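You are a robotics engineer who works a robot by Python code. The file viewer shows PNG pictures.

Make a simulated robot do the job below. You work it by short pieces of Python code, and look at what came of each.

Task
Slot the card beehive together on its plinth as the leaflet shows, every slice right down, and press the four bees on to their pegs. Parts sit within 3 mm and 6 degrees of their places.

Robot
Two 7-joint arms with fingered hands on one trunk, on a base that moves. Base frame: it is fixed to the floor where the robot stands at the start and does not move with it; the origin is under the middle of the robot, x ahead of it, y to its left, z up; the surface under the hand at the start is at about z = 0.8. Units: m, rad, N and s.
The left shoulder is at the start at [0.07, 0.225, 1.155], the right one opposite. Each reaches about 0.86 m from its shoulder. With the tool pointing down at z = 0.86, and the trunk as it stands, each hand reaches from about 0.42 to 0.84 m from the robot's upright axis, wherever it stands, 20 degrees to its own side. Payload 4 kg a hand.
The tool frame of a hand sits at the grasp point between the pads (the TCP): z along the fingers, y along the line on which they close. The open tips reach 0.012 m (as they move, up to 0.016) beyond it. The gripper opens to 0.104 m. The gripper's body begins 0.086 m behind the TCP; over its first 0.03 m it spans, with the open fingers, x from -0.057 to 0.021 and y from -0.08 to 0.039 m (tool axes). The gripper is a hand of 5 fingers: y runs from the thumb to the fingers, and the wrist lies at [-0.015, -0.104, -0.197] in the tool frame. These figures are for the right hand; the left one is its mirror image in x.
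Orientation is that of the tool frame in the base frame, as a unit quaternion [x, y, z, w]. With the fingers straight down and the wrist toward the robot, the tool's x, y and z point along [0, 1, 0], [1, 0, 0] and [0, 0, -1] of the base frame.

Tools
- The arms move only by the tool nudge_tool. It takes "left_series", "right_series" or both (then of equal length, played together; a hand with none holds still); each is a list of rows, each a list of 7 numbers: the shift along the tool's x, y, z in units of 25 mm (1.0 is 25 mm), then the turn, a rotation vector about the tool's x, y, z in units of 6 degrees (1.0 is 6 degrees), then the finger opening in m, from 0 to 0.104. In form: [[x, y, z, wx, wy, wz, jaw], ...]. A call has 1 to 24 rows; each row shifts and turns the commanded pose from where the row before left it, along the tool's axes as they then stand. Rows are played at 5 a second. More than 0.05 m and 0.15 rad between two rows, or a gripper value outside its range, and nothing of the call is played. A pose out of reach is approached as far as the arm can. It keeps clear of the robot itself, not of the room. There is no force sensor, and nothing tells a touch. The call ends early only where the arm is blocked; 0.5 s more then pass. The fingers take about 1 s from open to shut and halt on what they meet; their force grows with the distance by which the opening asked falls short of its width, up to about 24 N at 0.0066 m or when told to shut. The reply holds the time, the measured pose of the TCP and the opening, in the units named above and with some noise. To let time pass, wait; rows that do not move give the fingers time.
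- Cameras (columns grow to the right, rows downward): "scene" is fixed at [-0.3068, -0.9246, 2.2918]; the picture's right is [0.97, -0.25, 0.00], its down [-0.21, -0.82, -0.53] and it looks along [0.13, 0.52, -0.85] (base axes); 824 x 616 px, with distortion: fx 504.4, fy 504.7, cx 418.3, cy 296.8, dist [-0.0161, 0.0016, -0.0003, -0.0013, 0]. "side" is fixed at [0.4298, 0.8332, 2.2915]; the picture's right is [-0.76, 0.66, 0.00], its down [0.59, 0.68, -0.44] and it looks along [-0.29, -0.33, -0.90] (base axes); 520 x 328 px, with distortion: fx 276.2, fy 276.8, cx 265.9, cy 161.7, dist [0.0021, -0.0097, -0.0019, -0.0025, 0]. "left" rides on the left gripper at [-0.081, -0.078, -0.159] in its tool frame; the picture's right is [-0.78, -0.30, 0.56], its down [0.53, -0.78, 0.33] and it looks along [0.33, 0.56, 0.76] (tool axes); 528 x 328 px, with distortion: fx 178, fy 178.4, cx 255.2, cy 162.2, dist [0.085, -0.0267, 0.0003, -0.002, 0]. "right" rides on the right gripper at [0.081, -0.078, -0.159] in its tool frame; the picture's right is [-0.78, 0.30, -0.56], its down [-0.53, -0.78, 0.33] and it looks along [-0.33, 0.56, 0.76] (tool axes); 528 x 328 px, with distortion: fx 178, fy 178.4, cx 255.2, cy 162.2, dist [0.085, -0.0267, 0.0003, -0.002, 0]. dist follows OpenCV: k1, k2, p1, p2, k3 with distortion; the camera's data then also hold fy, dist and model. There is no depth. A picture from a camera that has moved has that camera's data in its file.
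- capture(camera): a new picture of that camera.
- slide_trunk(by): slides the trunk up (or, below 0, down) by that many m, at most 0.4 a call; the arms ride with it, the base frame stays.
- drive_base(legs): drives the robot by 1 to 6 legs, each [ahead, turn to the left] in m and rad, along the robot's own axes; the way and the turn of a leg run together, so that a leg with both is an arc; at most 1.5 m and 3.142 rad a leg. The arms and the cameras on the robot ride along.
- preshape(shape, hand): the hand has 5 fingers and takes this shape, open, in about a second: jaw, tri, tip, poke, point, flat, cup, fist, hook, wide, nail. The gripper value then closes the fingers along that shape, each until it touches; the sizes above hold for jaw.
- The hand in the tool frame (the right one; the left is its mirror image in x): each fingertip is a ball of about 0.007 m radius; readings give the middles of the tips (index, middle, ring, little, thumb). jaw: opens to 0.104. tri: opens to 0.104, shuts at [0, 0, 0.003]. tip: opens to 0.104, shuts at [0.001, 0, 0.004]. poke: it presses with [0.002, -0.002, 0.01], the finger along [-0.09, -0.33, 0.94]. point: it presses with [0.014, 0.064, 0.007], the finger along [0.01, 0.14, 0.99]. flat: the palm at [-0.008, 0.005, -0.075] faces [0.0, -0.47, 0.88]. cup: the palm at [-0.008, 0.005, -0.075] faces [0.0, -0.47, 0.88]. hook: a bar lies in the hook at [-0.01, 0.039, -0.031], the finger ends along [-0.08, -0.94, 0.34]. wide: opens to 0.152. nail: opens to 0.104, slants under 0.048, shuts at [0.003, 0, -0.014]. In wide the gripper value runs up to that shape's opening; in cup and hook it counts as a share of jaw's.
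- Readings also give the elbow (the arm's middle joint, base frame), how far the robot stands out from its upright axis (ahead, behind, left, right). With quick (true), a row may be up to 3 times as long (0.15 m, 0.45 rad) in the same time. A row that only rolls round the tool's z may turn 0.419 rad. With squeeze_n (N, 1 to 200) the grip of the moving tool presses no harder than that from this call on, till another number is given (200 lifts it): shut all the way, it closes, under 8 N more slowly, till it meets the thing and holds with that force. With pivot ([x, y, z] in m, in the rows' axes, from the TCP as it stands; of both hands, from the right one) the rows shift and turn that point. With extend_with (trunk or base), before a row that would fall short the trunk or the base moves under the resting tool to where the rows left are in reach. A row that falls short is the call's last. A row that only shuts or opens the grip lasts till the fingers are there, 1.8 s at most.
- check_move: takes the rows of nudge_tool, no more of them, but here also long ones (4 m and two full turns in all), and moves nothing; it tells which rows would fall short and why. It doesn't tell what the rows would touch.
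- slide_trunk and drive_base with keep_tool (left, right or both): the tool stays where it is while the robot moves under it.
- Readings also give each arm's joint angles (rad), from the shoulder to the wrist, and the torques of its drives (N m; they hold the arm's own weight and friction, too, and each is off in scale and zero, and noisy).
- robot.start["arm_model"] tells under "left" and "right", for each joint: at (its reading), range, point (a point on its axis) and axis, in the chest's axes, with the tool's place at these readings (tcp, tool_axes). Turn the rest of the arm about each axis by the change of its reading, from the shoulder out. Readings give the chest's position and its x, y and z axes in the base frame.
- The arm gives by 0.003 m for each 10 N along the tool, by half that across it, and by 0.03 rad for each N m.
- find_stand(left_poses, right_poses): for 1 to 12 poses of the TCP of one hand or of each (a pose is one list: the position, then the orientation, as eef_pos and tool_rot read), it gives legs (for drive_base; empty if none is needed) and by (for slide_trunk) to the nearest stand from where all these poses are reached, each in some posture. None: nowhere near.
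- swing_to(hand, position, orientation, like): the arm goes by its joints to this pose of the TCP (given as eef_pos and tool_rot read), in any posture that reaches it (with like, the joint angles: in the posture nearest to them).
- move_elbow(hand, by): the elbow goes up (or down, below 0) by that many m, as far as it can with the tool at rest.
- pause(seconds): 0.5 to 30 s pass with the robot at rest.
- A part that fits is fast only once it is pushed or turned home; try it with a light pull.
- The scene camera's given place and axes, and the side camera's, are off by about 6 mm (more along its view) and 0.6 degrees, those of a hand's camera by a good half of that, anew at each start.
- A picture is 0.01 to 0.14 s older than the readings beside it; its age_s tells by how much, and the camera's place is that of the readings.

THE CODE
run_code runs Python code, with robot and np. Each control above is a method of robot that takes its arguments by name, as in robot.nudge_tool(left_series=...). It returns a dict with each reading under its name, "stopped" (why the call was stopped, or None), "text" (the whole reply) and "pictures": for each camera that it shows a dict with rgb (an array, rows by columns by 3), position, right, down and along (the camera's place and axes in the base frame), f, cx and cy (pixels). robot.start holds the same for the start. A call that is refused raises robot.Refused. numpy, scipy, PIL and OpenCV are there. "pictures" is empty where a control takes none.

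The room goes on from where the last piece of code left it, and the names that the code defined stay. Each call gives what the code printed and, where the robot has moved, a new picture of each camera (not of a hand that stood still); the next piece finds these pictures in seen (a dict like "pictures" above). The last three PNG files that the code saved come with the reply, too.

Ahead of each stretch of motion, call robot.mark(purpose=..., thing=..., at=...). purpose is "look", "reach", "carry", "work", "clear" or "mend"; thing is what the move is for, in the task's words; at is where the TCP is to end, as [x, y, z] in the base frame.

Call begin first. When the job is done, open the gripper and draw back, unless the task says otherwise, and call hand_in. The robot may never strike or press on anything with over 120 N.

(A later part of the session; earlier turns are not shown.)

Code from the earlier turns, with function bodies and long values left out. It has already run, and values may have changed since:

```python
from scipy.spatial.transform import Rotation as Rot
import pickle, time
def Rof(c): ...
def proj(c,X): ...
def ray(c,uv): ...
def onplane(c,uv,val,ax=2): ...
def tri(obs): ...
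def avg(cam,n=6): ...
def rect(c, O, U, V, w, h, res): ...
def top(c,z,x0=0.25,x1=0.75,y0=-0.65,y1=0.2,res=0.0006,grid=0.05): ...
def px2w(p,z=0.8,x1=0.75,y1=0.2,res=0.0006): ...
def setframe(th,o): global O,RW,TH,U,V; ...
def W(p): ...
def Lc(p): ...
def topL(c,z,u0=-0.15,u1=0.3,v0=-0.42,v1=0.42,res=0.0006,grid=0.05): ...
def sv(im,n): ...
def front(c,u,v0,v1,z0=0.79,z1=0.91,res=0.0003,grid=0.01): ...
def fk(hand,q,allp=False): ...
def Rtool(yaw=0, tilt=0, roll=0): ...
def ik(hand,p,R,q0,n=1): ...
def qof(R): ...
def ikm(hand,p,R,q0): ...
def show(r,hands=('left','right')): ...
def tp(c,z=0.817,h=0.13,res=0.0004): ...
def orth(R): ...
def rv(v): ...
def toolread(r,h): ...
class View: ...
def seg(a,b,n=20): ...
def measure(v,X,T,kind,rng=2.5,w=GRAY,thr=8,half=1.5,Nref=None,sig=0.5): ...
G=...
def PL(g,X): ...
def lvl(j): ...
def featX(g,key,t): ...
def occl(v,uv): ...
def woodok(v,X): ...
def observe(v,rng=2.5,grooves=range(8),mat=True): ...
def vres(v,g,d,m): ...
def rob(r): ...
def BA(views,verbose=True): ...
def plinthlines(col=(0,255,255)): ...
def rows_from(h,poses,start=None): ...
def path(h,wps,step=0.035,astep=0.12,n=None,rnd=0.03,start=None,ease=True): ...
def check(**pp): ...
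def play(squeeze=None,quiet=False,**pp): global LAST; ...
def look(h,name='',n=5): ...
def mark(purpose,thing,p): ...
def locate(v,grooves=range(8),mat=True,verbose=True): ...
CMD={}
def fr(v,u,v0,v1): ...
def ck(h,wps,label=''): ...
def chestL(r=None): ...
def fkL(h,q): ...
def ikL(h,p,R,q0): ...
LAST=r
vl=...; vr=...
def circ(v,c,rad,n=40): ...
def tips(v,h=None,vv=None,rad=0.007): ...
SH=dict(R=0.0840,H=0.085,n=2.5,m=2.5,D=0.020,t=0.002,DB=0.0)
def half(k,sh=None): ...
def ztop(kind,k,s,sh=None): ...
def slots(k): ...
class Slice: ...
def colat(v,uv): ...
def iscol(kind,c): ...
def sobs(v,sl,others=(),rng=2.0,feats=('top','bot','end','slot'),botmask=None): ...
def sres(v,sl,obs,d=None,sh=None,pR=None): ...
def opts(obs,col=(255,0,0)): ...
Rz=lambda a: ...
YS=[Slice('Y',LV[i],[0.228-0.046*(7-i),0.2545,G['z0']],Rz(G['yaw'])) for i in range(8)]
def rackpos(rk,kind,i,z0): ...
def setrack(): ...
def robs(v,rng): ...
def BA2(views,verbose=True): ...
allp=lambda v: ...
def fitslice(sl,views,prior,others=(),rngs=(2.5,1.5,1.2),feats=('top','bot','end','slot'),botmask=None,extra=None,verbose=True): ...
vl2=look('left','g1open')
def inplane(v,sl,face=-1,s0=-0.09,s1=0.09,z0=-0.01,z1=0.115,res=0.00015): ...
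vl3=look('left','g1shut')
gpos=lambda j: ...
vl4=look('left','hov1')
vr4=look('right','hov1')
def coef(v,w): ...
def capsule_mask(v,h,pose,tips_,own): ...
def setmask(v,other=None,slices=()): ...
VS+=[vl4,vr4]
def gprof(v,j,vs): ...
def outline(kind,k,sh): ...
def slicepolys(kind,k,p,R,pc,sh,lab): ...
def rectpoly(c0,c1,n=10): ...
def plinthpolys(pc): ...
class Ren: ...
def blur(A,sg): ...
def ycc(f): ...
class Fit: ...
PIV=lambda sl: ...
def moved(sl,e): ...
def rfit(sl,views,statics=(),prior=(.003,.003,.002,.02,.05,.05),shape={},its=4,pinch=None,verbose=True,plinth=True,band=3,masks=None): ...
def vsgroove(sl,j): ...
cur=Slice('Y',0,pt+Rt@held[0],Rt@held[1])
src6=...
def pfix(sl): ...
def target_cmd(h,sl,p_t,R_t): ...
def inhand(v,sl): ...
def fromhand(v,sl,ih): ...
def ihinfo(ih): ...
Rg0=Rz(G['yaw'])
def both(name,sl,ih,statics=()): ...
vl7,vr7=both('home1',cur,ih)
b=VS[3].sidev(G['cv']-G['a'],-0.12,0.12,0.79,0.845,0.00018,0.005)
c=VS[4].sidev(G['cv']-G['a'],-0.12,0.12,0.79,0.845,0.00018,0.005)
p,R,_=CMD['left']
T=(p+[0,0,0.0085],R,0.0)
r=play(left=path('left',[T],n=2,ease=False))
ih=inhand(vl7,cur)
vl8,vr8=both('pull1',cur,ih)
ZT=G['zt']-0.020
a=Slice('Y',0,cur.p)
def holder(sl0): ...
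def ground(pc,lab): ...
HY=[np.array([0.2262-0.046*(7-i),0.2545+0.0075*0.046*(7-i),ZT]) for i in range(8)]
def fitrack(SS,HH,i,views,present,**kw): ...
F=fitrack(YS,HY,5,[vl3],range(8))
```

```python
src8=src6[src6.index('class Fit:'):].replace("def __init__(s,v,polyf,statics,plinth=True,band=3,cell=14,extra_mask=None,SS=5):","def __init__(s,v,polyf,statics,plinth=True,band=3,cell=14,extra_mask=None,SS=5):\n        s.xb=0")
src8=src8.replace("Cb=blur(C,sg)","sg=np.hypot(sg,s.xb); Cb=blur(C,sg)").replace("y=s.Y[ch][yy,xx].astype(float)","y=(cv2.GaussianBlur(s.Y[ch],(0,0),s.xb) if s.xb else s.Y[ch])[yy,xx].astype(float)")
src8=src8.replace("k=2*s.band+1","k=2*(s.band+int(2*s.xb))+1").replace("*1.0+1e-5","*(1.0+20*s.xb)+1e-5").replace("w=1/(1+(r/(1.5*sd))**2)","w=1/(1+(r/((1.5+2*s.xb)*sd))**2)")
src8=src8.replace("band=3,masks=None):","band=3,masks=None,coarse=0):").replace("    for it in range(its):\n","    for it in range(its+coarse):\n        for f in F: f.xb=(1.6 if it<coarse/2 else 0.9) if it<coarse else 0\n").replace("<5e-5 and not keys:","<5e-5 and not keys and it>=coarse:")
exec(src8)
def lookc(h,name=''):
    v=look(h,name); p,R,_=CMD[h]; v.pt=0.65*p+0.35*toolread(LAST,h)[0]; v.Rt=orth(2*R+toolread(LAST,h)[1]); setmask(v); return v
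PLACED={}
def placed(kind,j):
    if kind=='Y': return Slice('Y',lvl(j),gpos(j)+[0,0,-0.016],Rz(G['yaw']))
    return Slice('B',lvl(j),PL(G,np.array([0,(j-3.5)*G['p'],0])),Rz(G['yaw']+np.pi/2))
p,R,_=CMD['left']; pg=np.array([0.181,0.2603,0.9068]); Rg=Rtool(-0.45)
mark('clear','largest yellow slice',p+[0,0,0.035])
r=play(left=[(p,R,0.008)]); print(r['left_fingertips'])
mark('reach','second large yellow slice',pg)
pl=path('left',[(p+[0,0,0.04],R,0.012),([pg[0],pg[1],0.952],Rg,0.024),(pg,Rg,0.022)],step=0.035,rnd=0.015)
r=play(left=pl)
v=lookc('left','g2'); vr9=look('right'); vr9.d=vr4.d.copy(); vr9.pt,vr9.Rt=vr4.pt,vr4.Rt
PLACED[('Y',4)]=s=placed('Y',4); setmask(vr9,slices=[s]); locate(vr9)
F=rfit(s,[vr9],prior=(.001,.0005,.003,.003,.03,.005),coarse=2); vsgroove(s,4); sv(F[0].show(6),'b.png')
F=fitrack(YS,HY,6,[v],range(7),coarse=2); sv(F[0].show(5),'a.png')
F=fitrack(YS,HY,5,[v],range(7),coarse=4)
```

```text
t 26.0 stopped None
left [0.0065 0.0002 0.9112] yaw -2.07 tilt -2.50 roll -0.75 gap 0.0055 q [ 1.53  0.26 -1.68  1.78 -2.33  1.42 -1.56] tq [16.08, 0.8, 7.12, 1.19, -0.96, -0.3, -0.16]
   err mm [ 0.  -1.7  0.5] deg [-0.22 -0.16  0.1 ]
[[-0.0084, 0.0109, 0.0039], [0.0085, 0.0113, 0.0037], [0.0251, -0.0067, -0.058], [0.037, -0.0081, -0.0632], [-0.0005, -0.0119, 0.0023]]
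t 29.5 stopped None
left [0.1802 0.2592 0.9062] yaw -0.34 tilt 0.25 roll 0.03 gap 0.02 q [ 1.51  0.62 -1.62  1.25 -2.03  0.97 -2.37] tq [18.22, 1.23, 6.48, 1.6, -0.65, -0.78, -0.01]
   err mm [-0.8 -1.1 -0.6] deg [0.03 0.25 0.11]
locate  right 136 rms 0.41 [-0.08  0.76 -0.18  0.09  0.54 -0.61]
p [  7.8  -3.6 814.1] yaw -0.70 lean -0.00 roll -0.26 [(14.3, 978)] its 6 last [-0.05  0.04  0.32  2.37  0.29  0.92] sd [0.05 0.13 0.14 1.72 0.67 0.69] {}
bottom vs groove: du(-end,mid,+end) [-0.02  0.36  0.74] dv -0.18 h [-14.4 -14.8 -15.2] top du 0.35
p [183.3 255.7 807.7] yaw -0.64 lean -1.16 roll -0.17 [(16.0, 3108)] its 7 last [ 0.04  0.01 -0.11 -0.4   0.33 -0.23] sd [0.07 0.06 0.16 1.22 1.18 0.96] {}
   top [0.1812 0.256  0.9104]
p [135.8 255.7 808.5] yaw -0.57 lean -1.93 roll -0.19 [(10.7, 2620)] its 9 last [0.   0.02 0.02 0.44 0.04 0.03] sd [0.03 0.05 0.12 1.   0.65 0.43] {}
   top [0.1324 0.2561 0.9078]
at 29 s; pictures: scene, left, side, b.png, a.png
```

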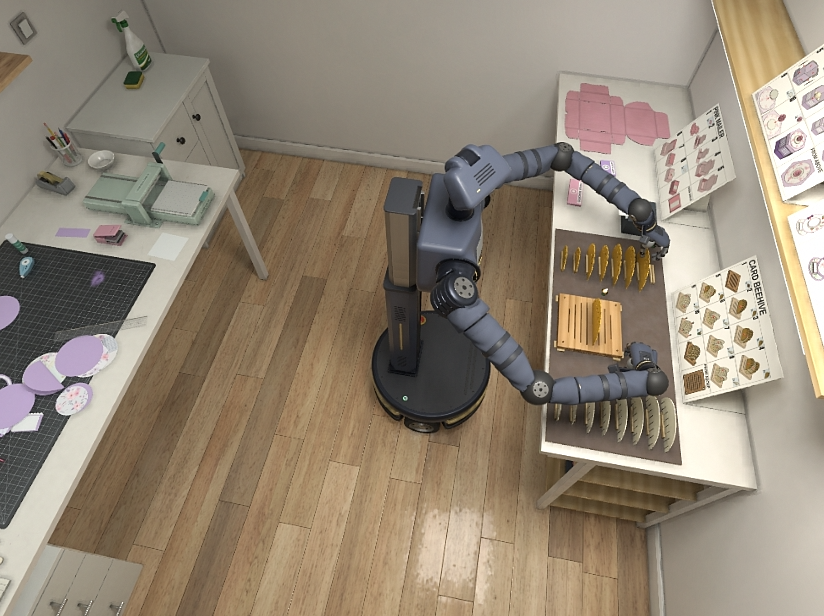

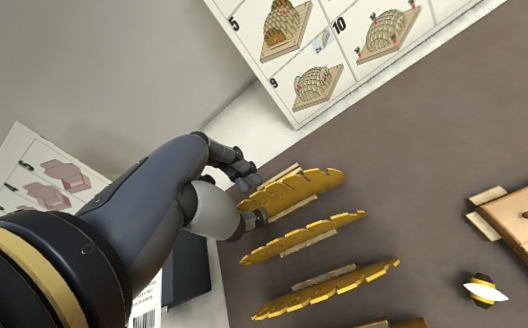

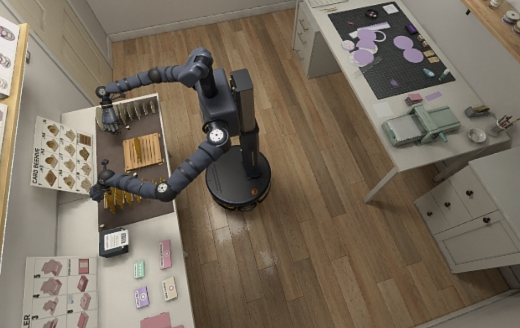

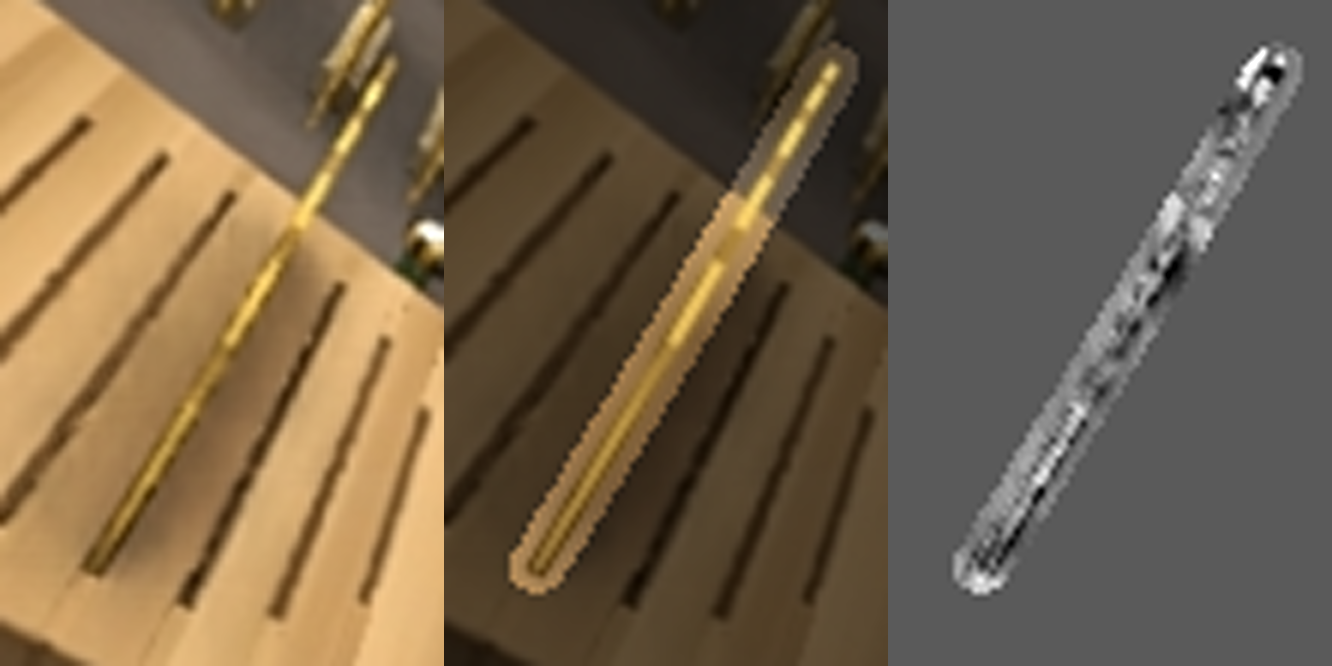

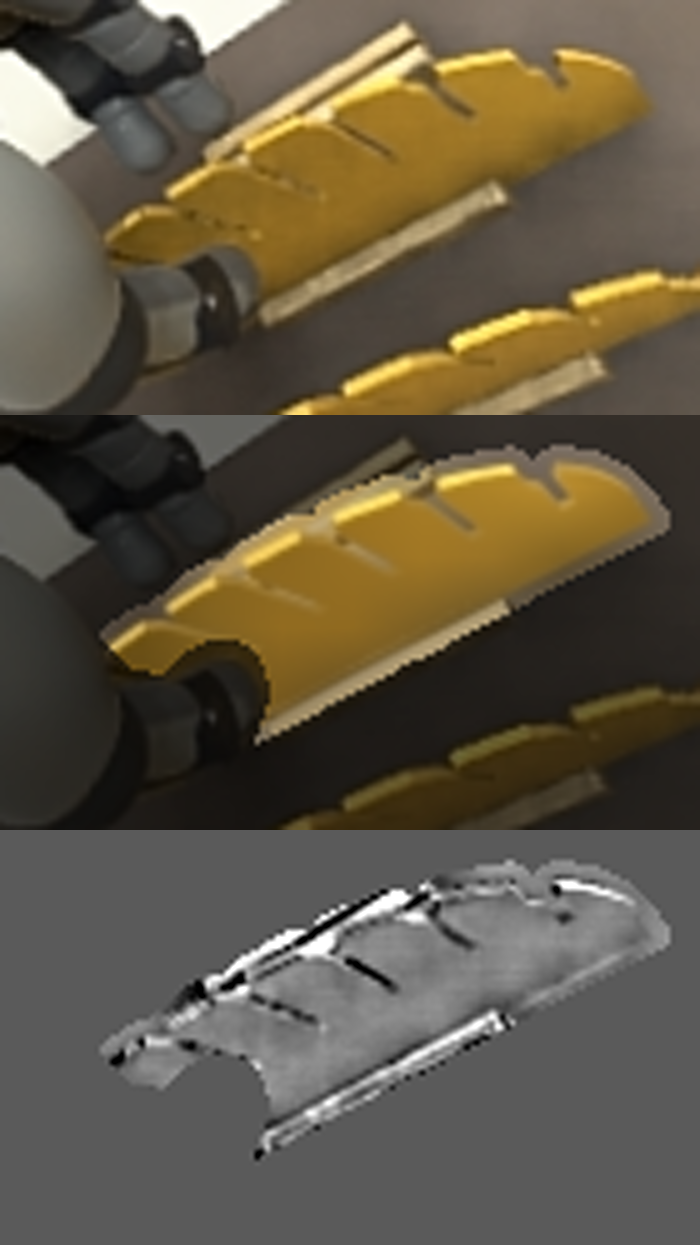

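```python
src9=r'''
def ihR(yaw,lean,roll): return Rtool(0).T@Rot.from_euler('ZYX',[yaw,lean,roll],degrees=True).as_matrix()
def tool_for(ih,p_t,R_t):
    R=R_t@ih[1].T; return p_t-R@ih[0],orth(R)
def ih_guess(sl,ptool,Rtl,ang,tipz=0.0035):
    g=Rtl@np.array([0,0,tipz])+ptool; q=(g-sl.p)@sl.R; q[0]=0
    Ri=ihR(*ang); return (np.array([0,0,tipz])-Ri@q,Ri)
def statics(): return list(PLACED.values())
def lookR():
    b=look('right'); b.d=vr4.d.copy(); b.pt,b.Rt=vr4.pt,vr4.Rt; return b
def measY(sl,ih,j,coarse=0,show=True,prior=(.003,.002,.0015,.02,.05,.05)):
    a=look('left'); b=lookR(); fromhand(a,sl,ih)
    for v in(a,b): setmask(v,slices=[sl]+statics()); locate(v)
    fromhand(a,sl,ih); print('pred',end=' '); vsgroove(sl,j); sl.pred=(sl.p.copy(),sl.R.copy())
    F=rfit(sl,[a,b],statics(),prior=prior,its=5,coarse=coarse); vsgroove(sl,j); ih=inhand(a,sl); print(ihinfo(ih))
    if show: sv(F[0].show(6),'a.png'); sv(F[1].show(6),'b.png')
    sl.views=(a,b); return ih
def carry(h,pg,Rg,ph,Rh,zc,n1=2,step=0.04):
    up=path(h,[(pg+[0,0,0.016],Rg,0)],n=n1,ease=False)
    return up+path(h,[([pg[0],pg[1],zc],Rg,0),([ph[0],ph[1],zc],Rh,0),(ph,Rh,0)],step=step,start=up[-1],rnd=0.02)
'''
exec(src9)
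pg=np.array([0.1812,0.2615,0.9068])
mark('reach','second large yellow slice',pg)
r=play(left=[(pg,Rg,0.014),(pg,Rg,0.0)]); tp_=np.array(r['left_fingertips']); print(tp_[[0,1,4]])
if min(tp_[0,1],tp_[1,1])>0.003:
    cur=YS[6]; ih=ih_guess(cur,pg,Rg,(1.5,2.4,0.5)); print(ihinfo(ih))
    ph,Rh=tool_for(ih,gpos(3)+[0,0,0.025],Rg0)
    pl=carry('left',pg,Rg,ph,Rh,pg[2]+0.125); print(len(pl))
    mark('carry','second large yellow slice',ph)
    r=play(left=pl); print(r['left_fingertips'])
    ih=measY(cur,ih,3,coarse=4)
```

```text
t 30.8 stopped None
left [0.1803 0.2604 0.9076] yaw -0.34 tilt 0.25 roll 0.03 gap 0.0001 q [ 1.51  0.62 -1.62  1.25 -2.03  0.97 -2.37] tq [17.54, 0.35, 6.47, 1.02, -0.6, -0.84, -0.08]
   err mm [-0.9 -1.1  0.8] deg [0.03 0.25 0.11]
[[-0.0086  0.0062  0.0051]
 [ 0.0087  0.0069  0.004 ]
 [ 0.0003 -0.007   0.0029]]
inhand p [-4.8 -3.9 99.1] yaw 1.50 lean 2.40 roll 0.50
18
t 34.8 stopped None
left [-0.0117  0.0019  0.9548] yaw -1.98 tilt -2.08 roll -0.35 gap 0.0001 q [ 1.64  0.26 -1.67  1.85 -2.21  1.48 -1.53] tq [15.42, 0.22, 7.01, 1.03, -1.02, -0.39, -0.03]
   err mm [ 1.  -0.3  1.8] deg [ 0.1   0.33 -0.06]
[[-0.0097, 0.005, 0.0044], [0.0094, 0.0054, 0.0043], [0.0248, -0.0054, -0.0655], [0.0375, -0.0056, -0.0705], [0.0014, -0.007, 0.003]]
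locate  left 95 rms 0.35 [-0.76 -0.19  0.28 -0.05  1.08 -0.19]
locate  right 100 rms 0.45 [-0.12  0.75 -0.26  0.    0.25 -0.71]
pred bottom vs groove: du(-end,mid,+end) [-0.36 -0.26 -0.16] dv -0.31 h [26.1 26.3 26.5] top du 0.41
p [-15.1  -5.2 851.7] yaw -5.14 lean 2.22 roll -2.40 [(10.0, 3514), (15.9, 2187)] its 9 last [ 0.05 -0.14  0.67 -0.12 -2.52 -7.87] sd [0.05 0.05 0.12 1.41 0.94 0.88] {}
bottom vs groove: du(-end,mid,+end) [-9.18 -2.52  4.14] dv -1.91 h [26.3 22.8 19.3] top du 1.79
inhand p [ -6.4  -6.2 102.5] yaw -3.13 lean 4.27 roll -2.21
at 35 s; pictures: scene, left, side, a.png, b.png
```

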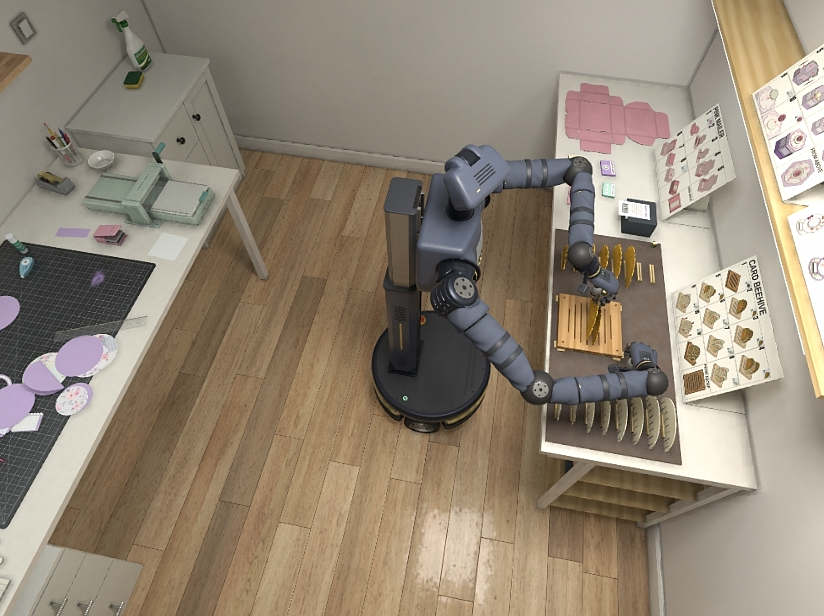

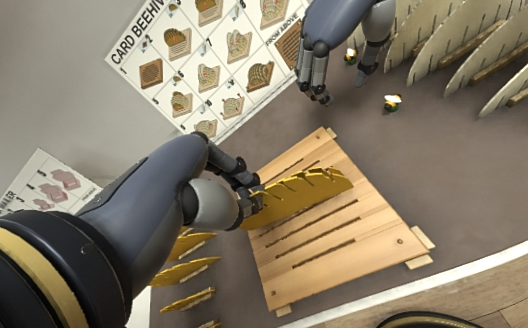

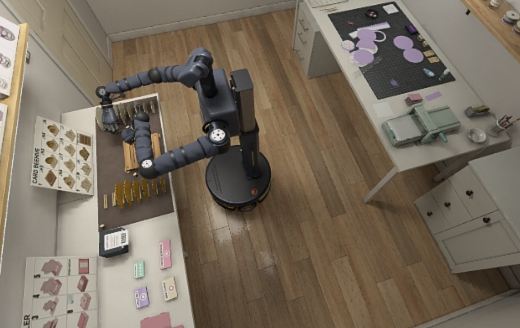

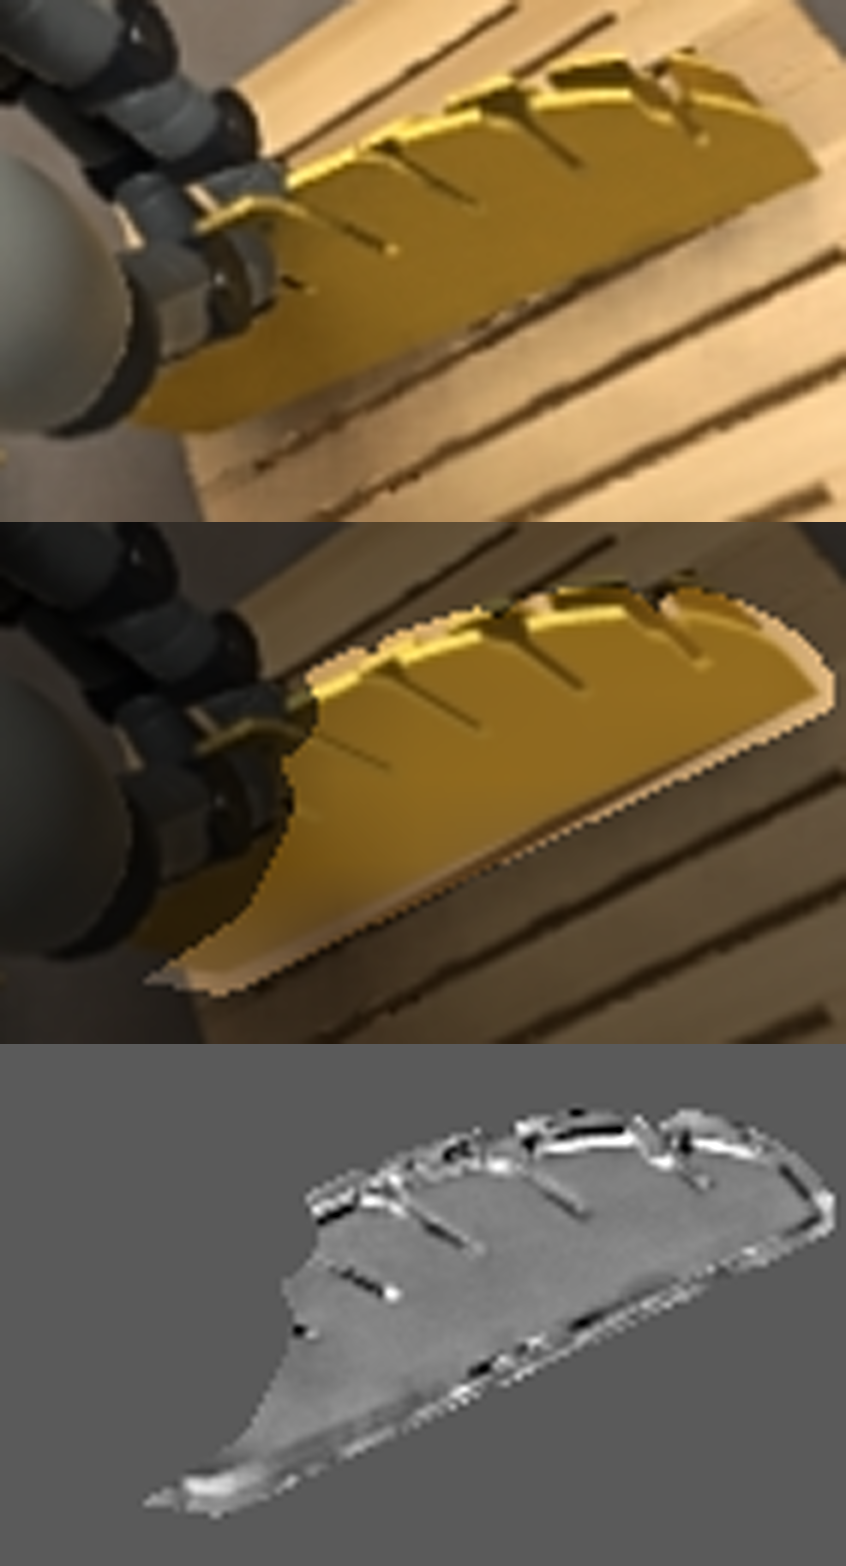

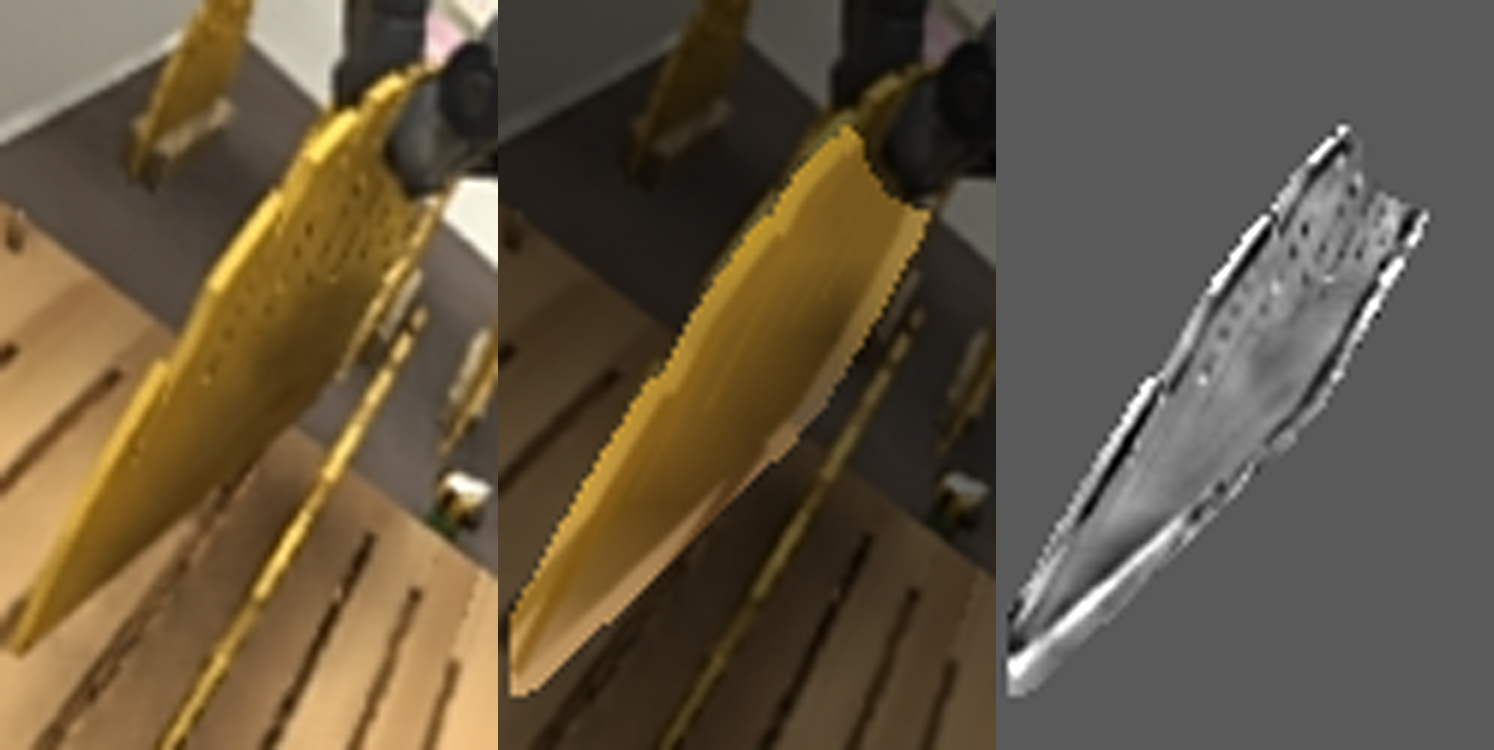

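```python
src8=src8.replace("masks=None,coarse=0):","masks=None,coarse=0,xbs=(1.6,0.9),ref=None):").replace("f.xb=(1.6 if it<coarse/2 else 0.9)","f.xb=(xbs[0] if it<coarse/2 else xbs[1])").replace("p0,R0=sl.p.copy(),sl.R.copy(); sh0","p0,R0=(sl.p.copy(),sl.R.copy()) if ref is None else ref; sh0").replace("-9),","-13),").replace("+10)","+14)")
exec(src8)
a,b=cur.views; cur.p,cur.R=cur.pred
ref=cur.pred; PR=(.003,.002,.0015,.03,.08,.1)
t0=time.time()
for k in range(2):
    rfit(cur,[a,b],statics(),prior=PR,its=0,coarse=4,xbs=(3.0,2.2) if k==0 else (1.6,1.0),ref=ref); vsgroove(cur,3)
for v in(a,b): setmask(v,slices=[cur]+statics()); locate(v)
F=rfit(cur,[a,b],statics(),prior=PR,its=6,ref=ref); vsgroove(cur,3); ih=inhand(a,cur); print(ihinfo(ih),time.time()-t0)
sv(F[0].show(6),'a.png'); sv(F[1].show(5),'b.png')
```

```text
p [-15.2  -6.9 851.9] yaw -3.35 lean 1.19 roll -3.73 [(7.7, 4619), (14.6, 2905)] its 4 last [ -0.03  -0.79   0.03  -4.    -4.54 -16.95] sd [0.08 0.09 0.19 2.53 1.52 1.3 ] {}
bottom vs groove: du(-end,mid,+end) [-6.73 -2.64  1.46] dv -3.61 h [28.4 23.  17.6] top du -0.17
p [-15.8  -7.4 854.3] yaw -5.46 lean 1.36 roll -3.49 [(9.7, 4006), (15.2, 2958)] its 4 last [-0.02 -0.27  0.71  0.37 -1.84 -5.39] sd [0.05 0.05 0.08 1.16 0.65 0.77] {}
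bottom vs groove: du(-end,mid,+end) [-10.28  -3.15   3.98] dv -4.18 h [30.4 25.4 20.3] top du -0.18
locate  left 96 rms 0.35 [-0.76 -0.19  0.26 -0.05  1.1  -0.19]
locate  right 100 rms 0.55 [-0.06  0.77 -0.26  0.    0.38 -0.56]
p [-14.7  -5.5 856.3] yaw -6.28 lean 1.02 roll -1.89 [(8.7, 3361), (11.2, 2640)] its 6 last [ 0.02  0.1   0.18  3.61  0.14 -0.39] sd [0.04 0.04 0.06 0.98 0.51 0.62] {}
bottom vs groove: du(-end,mid,+end) [-10.46  -2.07   6.32] dv -2.26 h [30.1 27.4 24.7] top du 0.10
inhand p [-6.8 -5.6 97.9] yaw -4.27 lean 3.07 roll -1.74 14.393513679504395
at 35 s; pictures: a.png, b.png
```

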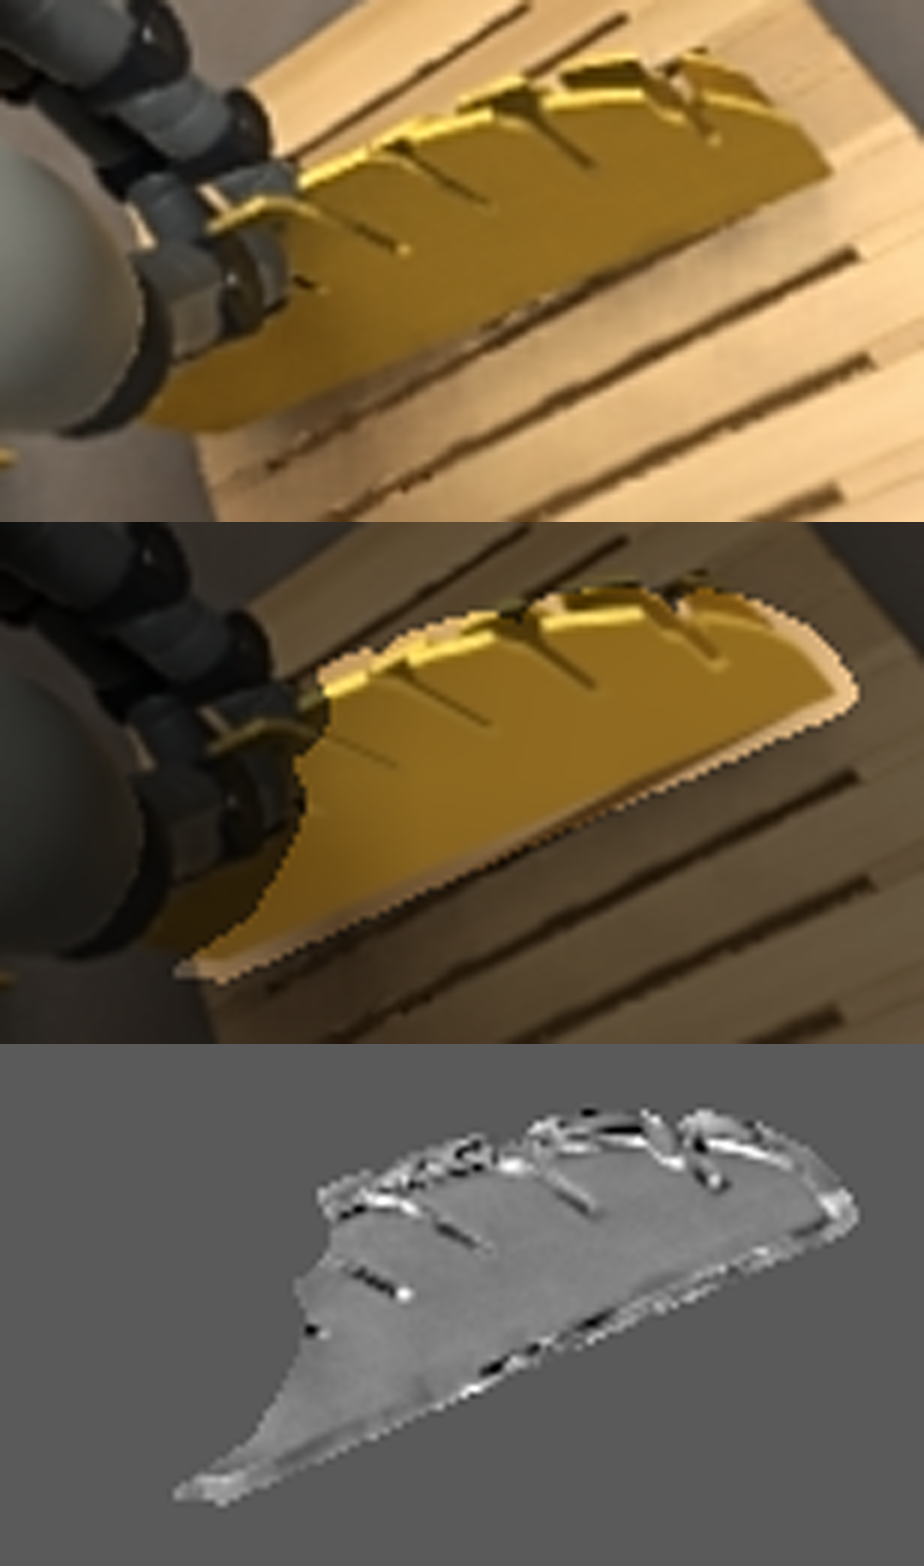

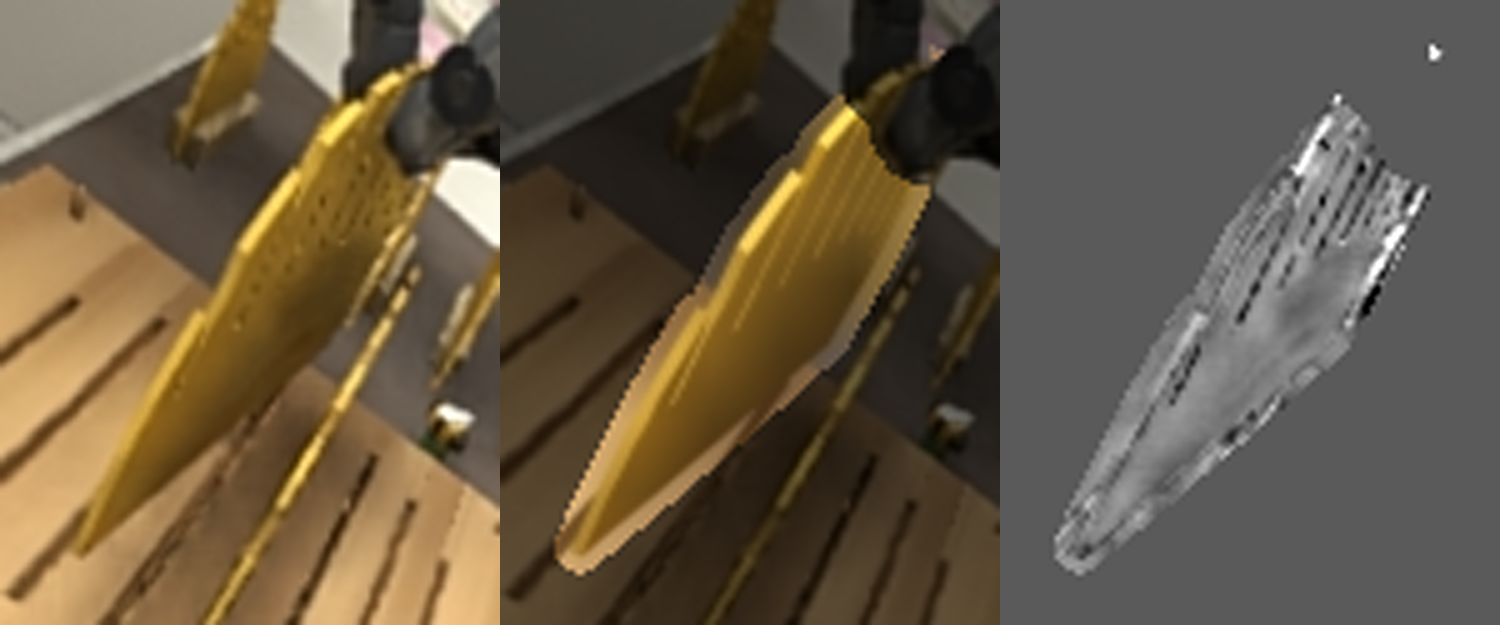

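```python
F=rfit(cur,[a,b],statics(),prior=PR,its=5,ref=ref); vsgroove(cur,3); ih=inhand(a,cur)
def Rlean(deg): return Rg0@rv([0,np.radians(deg),0])
def gtarget(j,h,lean):
    R=Rlean(lean); return gpos(j)+R[:,2]*h,R
T=target_cmd('left',cur,gpos(3)+[0,0,0.008],Rlean(-1.5))
mark('carry','second large yellow slice',T[0])
r=play(left=path('left',[T],n=4))
ih=measY(cur,ih,3,coarse=2)
```

```text
p [-14.5  -5.2 856.5] yaw -6.38 lean 1.00 roll -1.64 [(8.0, 3333), (11.8, 2645)] its 5 last [-0.    0.02 -0.05 -0.34 -0.3   0.16] sd [0.04 0.04 0.05 0.82 0.51 0.67] {}
bottom vs groove: du(-end,mid,+end) [-10.46  -1.91   6.63] dv -1.91 h [30.  27.6 25.2] top du 0.17
t 36.0 stopped None
left [-0.0165  0.0001  0.9356] yaw 3.92 tilt -4.79 roll 0.85 gap 0.0001 q [ 1.62  0.21 -1.72  1.85 -2.28  1.56 -1.38] tq [15.55, 1.29, 6.46, 1.25, -0.96, -0.16, -0.19]
   err mm [-0.7 -1.5  2.1] deg [-0.18  0.23 -0.02]
locate  left 84 rms 0.35 [ 0.68  0.32  0.06  0.25  0.38 -0.23]
locate  right 106 rms 0.54 [-0.11  0.74 -0.3  -0.06  0.49 -0.76]
pred bottom vs groove: du(-end,mid,+end) [-0.06 -0.    0.05] dv -1.24 h [8.3 8.  7.6] top du -3.09
p [-12.7  -4.8 836.9] yaw -0.82 lean -1.56 roll -0.46 [(8.7, 3366), (10.9, 1735)] its 5 last [-0.    0.03  0.01  0.39 -0.69  0.37] sd [0.04 0.04 0.06 0.88 0.69 0.65] {}
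bottom vs groove: du(-end,mid,+end) [-0.64 -0.07  0.5 ] dv -1.52 h [8.7 8.  7.4] top du -2.86
inhand p [-6.7 -5.5 97.6] yaw -4.73 lean 3.20 roll -1.74
at 36 s; pictures: scene, left, side, a.png, b.png
```

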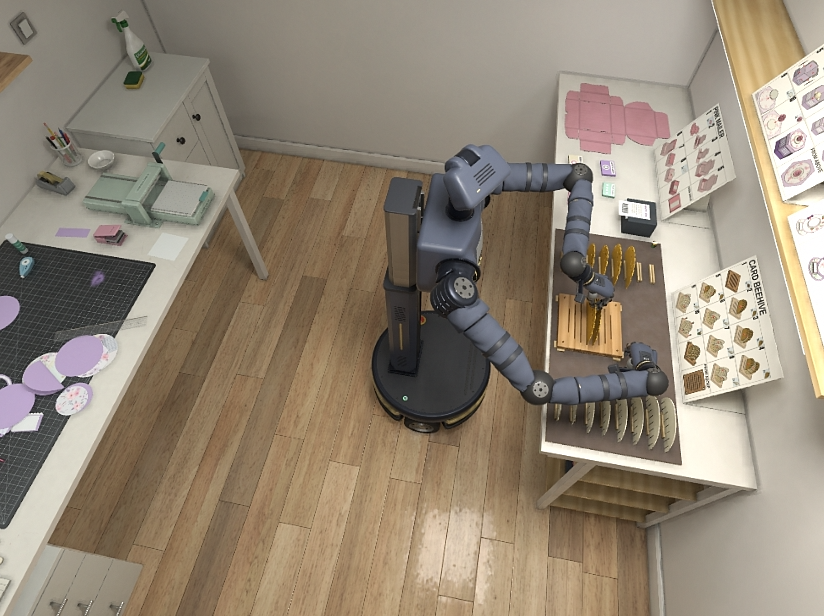

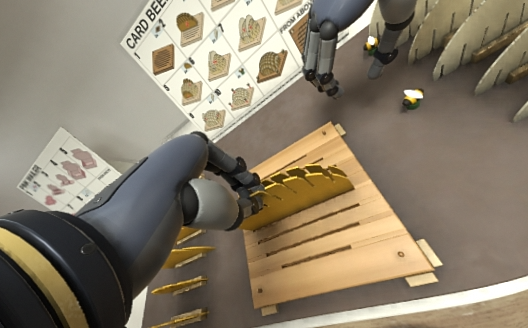

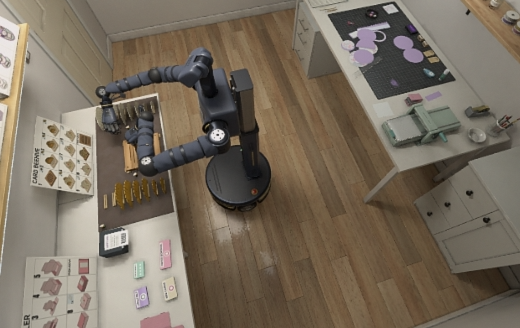

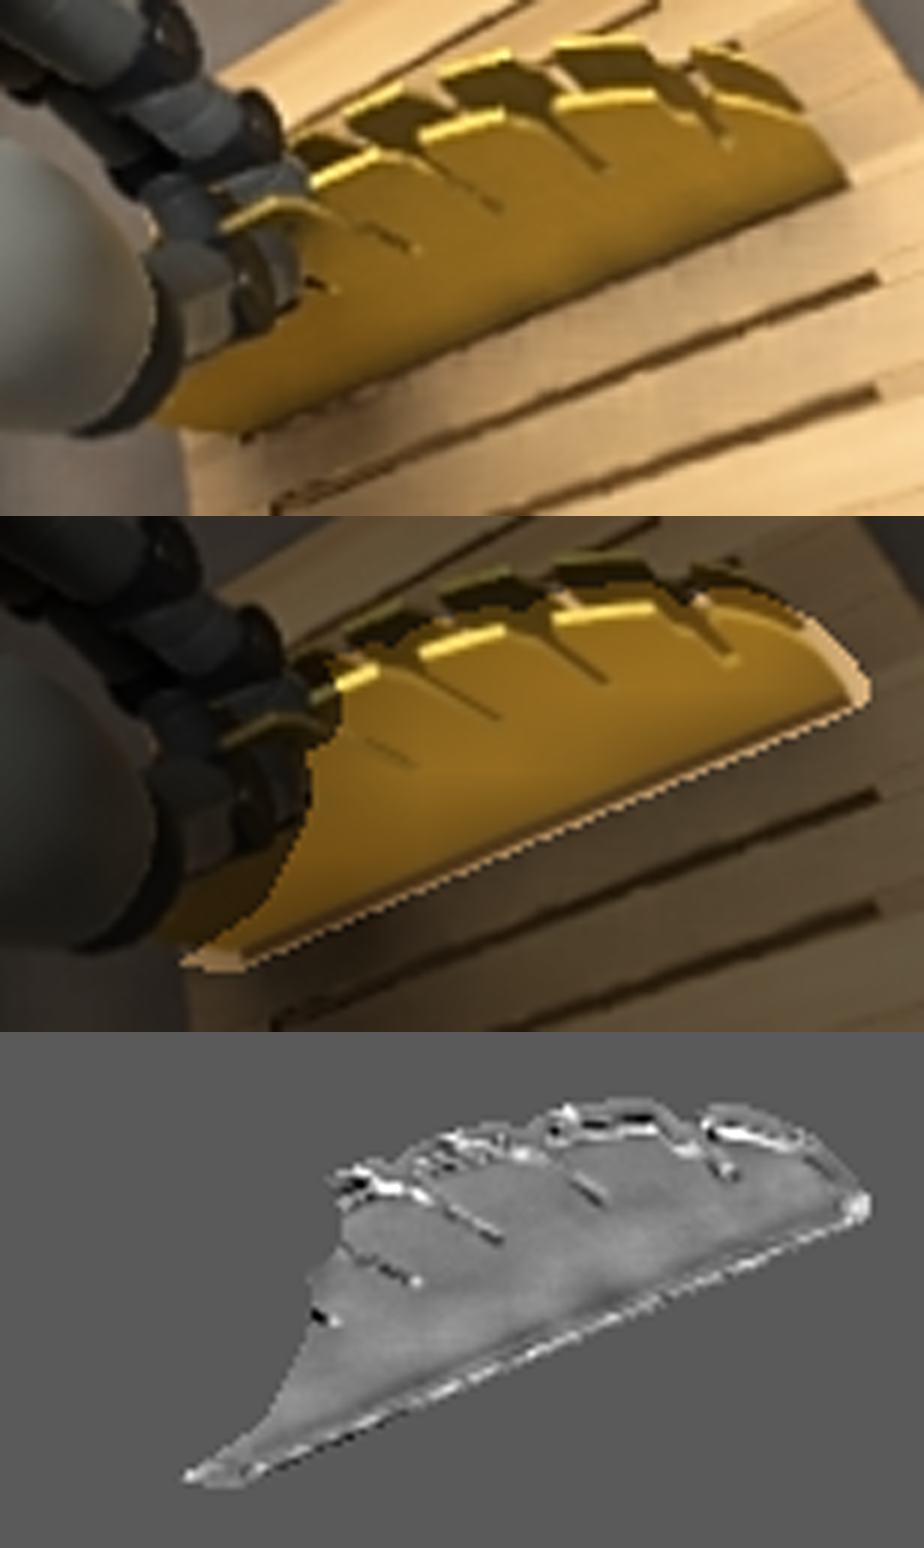

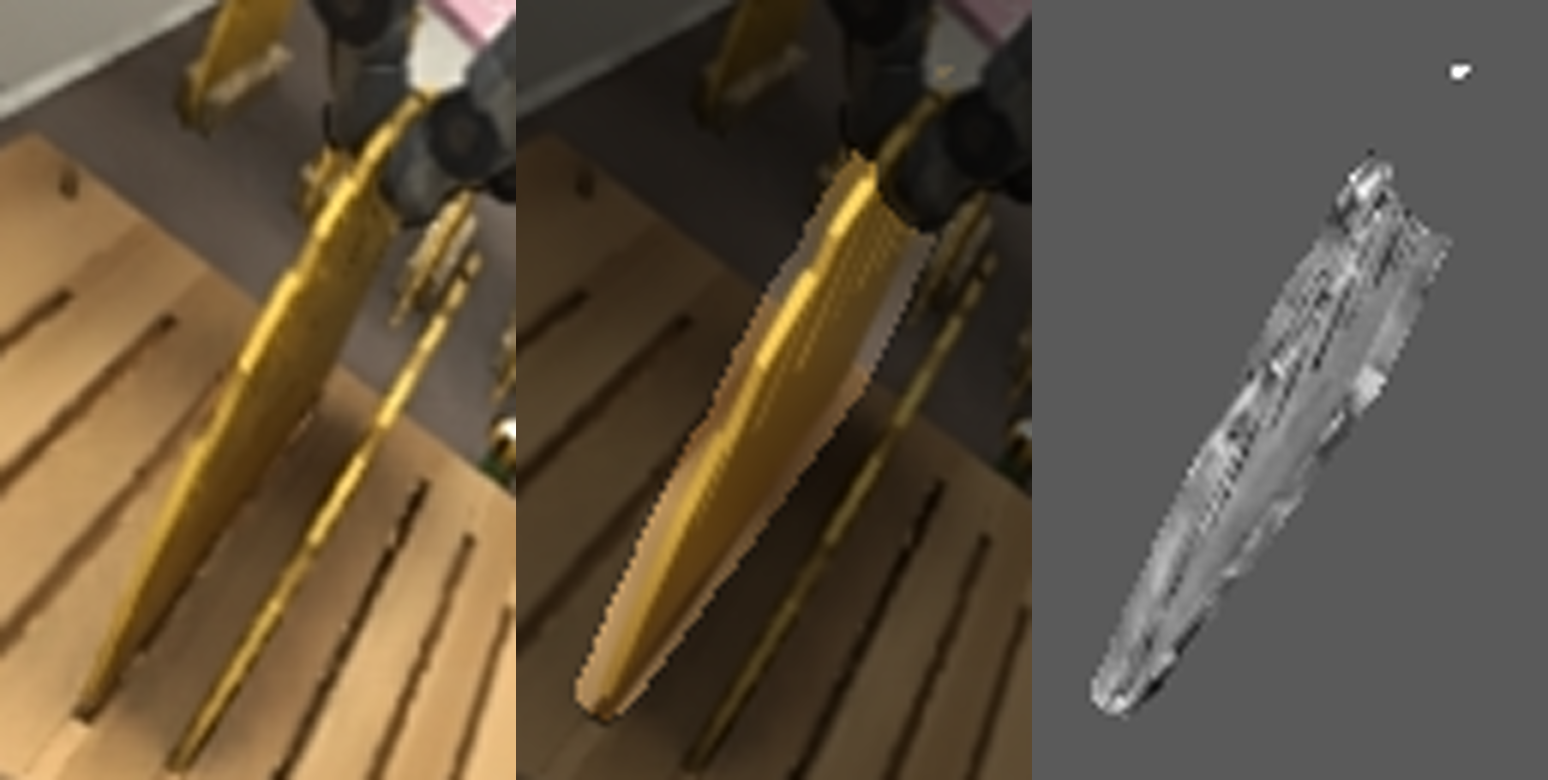

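```python
def blend(sl,w=0.35):
    sl.p=(1-w)*sl.p+w*sl.pred[0]; sl.R=orth((1-w)*sl.R+w*sl.pred[1]); return inhand(sl.views[0],sl)
def gerr(sl,j):
    L=half(sl.k); E=(sl.X(('bot',0),[-L,0,L])-gpos(j))@Rg0; return E
ih=blend(cur)
T=target_cmd('left',cur,gpos(3)+[0,0,0.0035],Rlean(-1.5))
r=play(left=[T])
ih=measY(cur,ih,3,show=False); ih=blend(cur,0.5); vsgroove(cur,3); E=gerr(cur,3)
if np.abs(E[:,0]).max()<0.0008 and abs(E[1,1])<0.0008:
    T1=target_cmd('left',cur,gpos(3)+[0,0,0.001],Rlean(-1.5)); T2=target_cmd('left',cur,gpos(3)+[0,0,-0.008],Rlean(-1.5))
    mark('work','second large yellow slice',T2[0])
    r=play(left=[T1]+path('left',[T2],n=2,start=T1,ease=False)); print(r['left_fingertips'])
    ih=measY(cur,ih,3)
```

```text
t 36.6 stopped None
left [-0.0158  0.0016  0.9303] yaw 4.38 tilt -4.87 roll 1.34 gap 0.0001 q [ 1.61  0.2  -1.73  1.84 -2.29  1.57 -1.38] tq [15.1, 0.15, 6.51, 0.96, -1.03, -0.17, -0.04]
   err mm [-0.3 -0.7  1.3] deg [-0.07  0.07  0.21]
locate  left 84 rms 0.42 [ 0.06 -0.32  0.06 -0.01  1.34 -0.69]
locate  right 106 rms 0.52 [-0.06  0.71 -0.36  0.    0.51 -0.69]
pred bottom vs groove: du(-end,mid,+end) [0.8  0.45 0.09] dv 0.29 h [3.1 3.1 3.2] top du -2.34
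p [-12.3  -3.1 831.9] yaw -0.24 lean -1.43 roll 0.03 [(7.7, 3370), (11.9, 1572)] its 2 last [ 0.03 -0.02 -0.01  0.23 -0.32 -0.7 ] sd [0.04 0.04 0.05 0.91 0.68 0.62] {}
bottom vs groove: du(-end,mid,+end) [0.6  0.31 0.01] dv 0.23 h [3. 3. 3.] top du -2.26
inhand p [-6.7 -5.7 97.7] yaw -4.64 lean 3.27 roll -1.69
bottom vs groove: du(-end,mid,+end) [0.7  0.38 0.05] dv 0.26 h [3.  3.1 3.1] top du -2.30
t 37.6 stopped None
left [-0.015   0.0015  0.918 ] yaw 3.80 tilt -4.86 roll 1.36 gap 0.0001 q [ 1.6   0.2  -1.74  1.84 -2.31  1.55 -1.37] tq [15.57, -0.48, 6.63, 1.75, -0.98, -0.15, -0.13]
   err mm [ 0.9 -0.6  0.1] deg [-0.01  0.09 -0.14]
[[-0.0097, 0.005, 0.0044], [0.0094, 0.0054, 0.0043], [0.0248, -0.0054, -0.0655], [0.0375, -0.0056, -0.0705], [0.0001, -0.0064, 0.0029]]
locate  left 82 rms 0.50 [-0.22  0.33  0.51  0.1   1.31 -0.13]
locate  right 104 rms 0.53 [-0.03  0.73 -0.35  0.08  0.6  -0.54]
pred bottom vs groove: du(-end,mid,+end) [-0.46 -0.05  0.36] dv 0.54 h [-8.4 -8.2 -8.1] top du -2.63
p [-12.4  -3.2 820.5] yaw -0.48 lean -1.54 roll -0.05 [(8.5, 3112), (10.4, 1442)] its 5 last [-0.   -0.02  0.02  0.02  0.42  0.01] sd [0.05 0.04 0.06 0.98 0.83 0.67] {}
bottom vs groove: du(-end,mid,+end) [0.08 0.14 0.2 ] dv 0.12 h [-8.3 -8.3 -8.4] top du -2.62
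inhand p [-7.1 -5.4 97.8] yaw -4.37 lean 3.11 roll -1.82
at 38 s; pictures: scene, left, side, a.png, b.png
```

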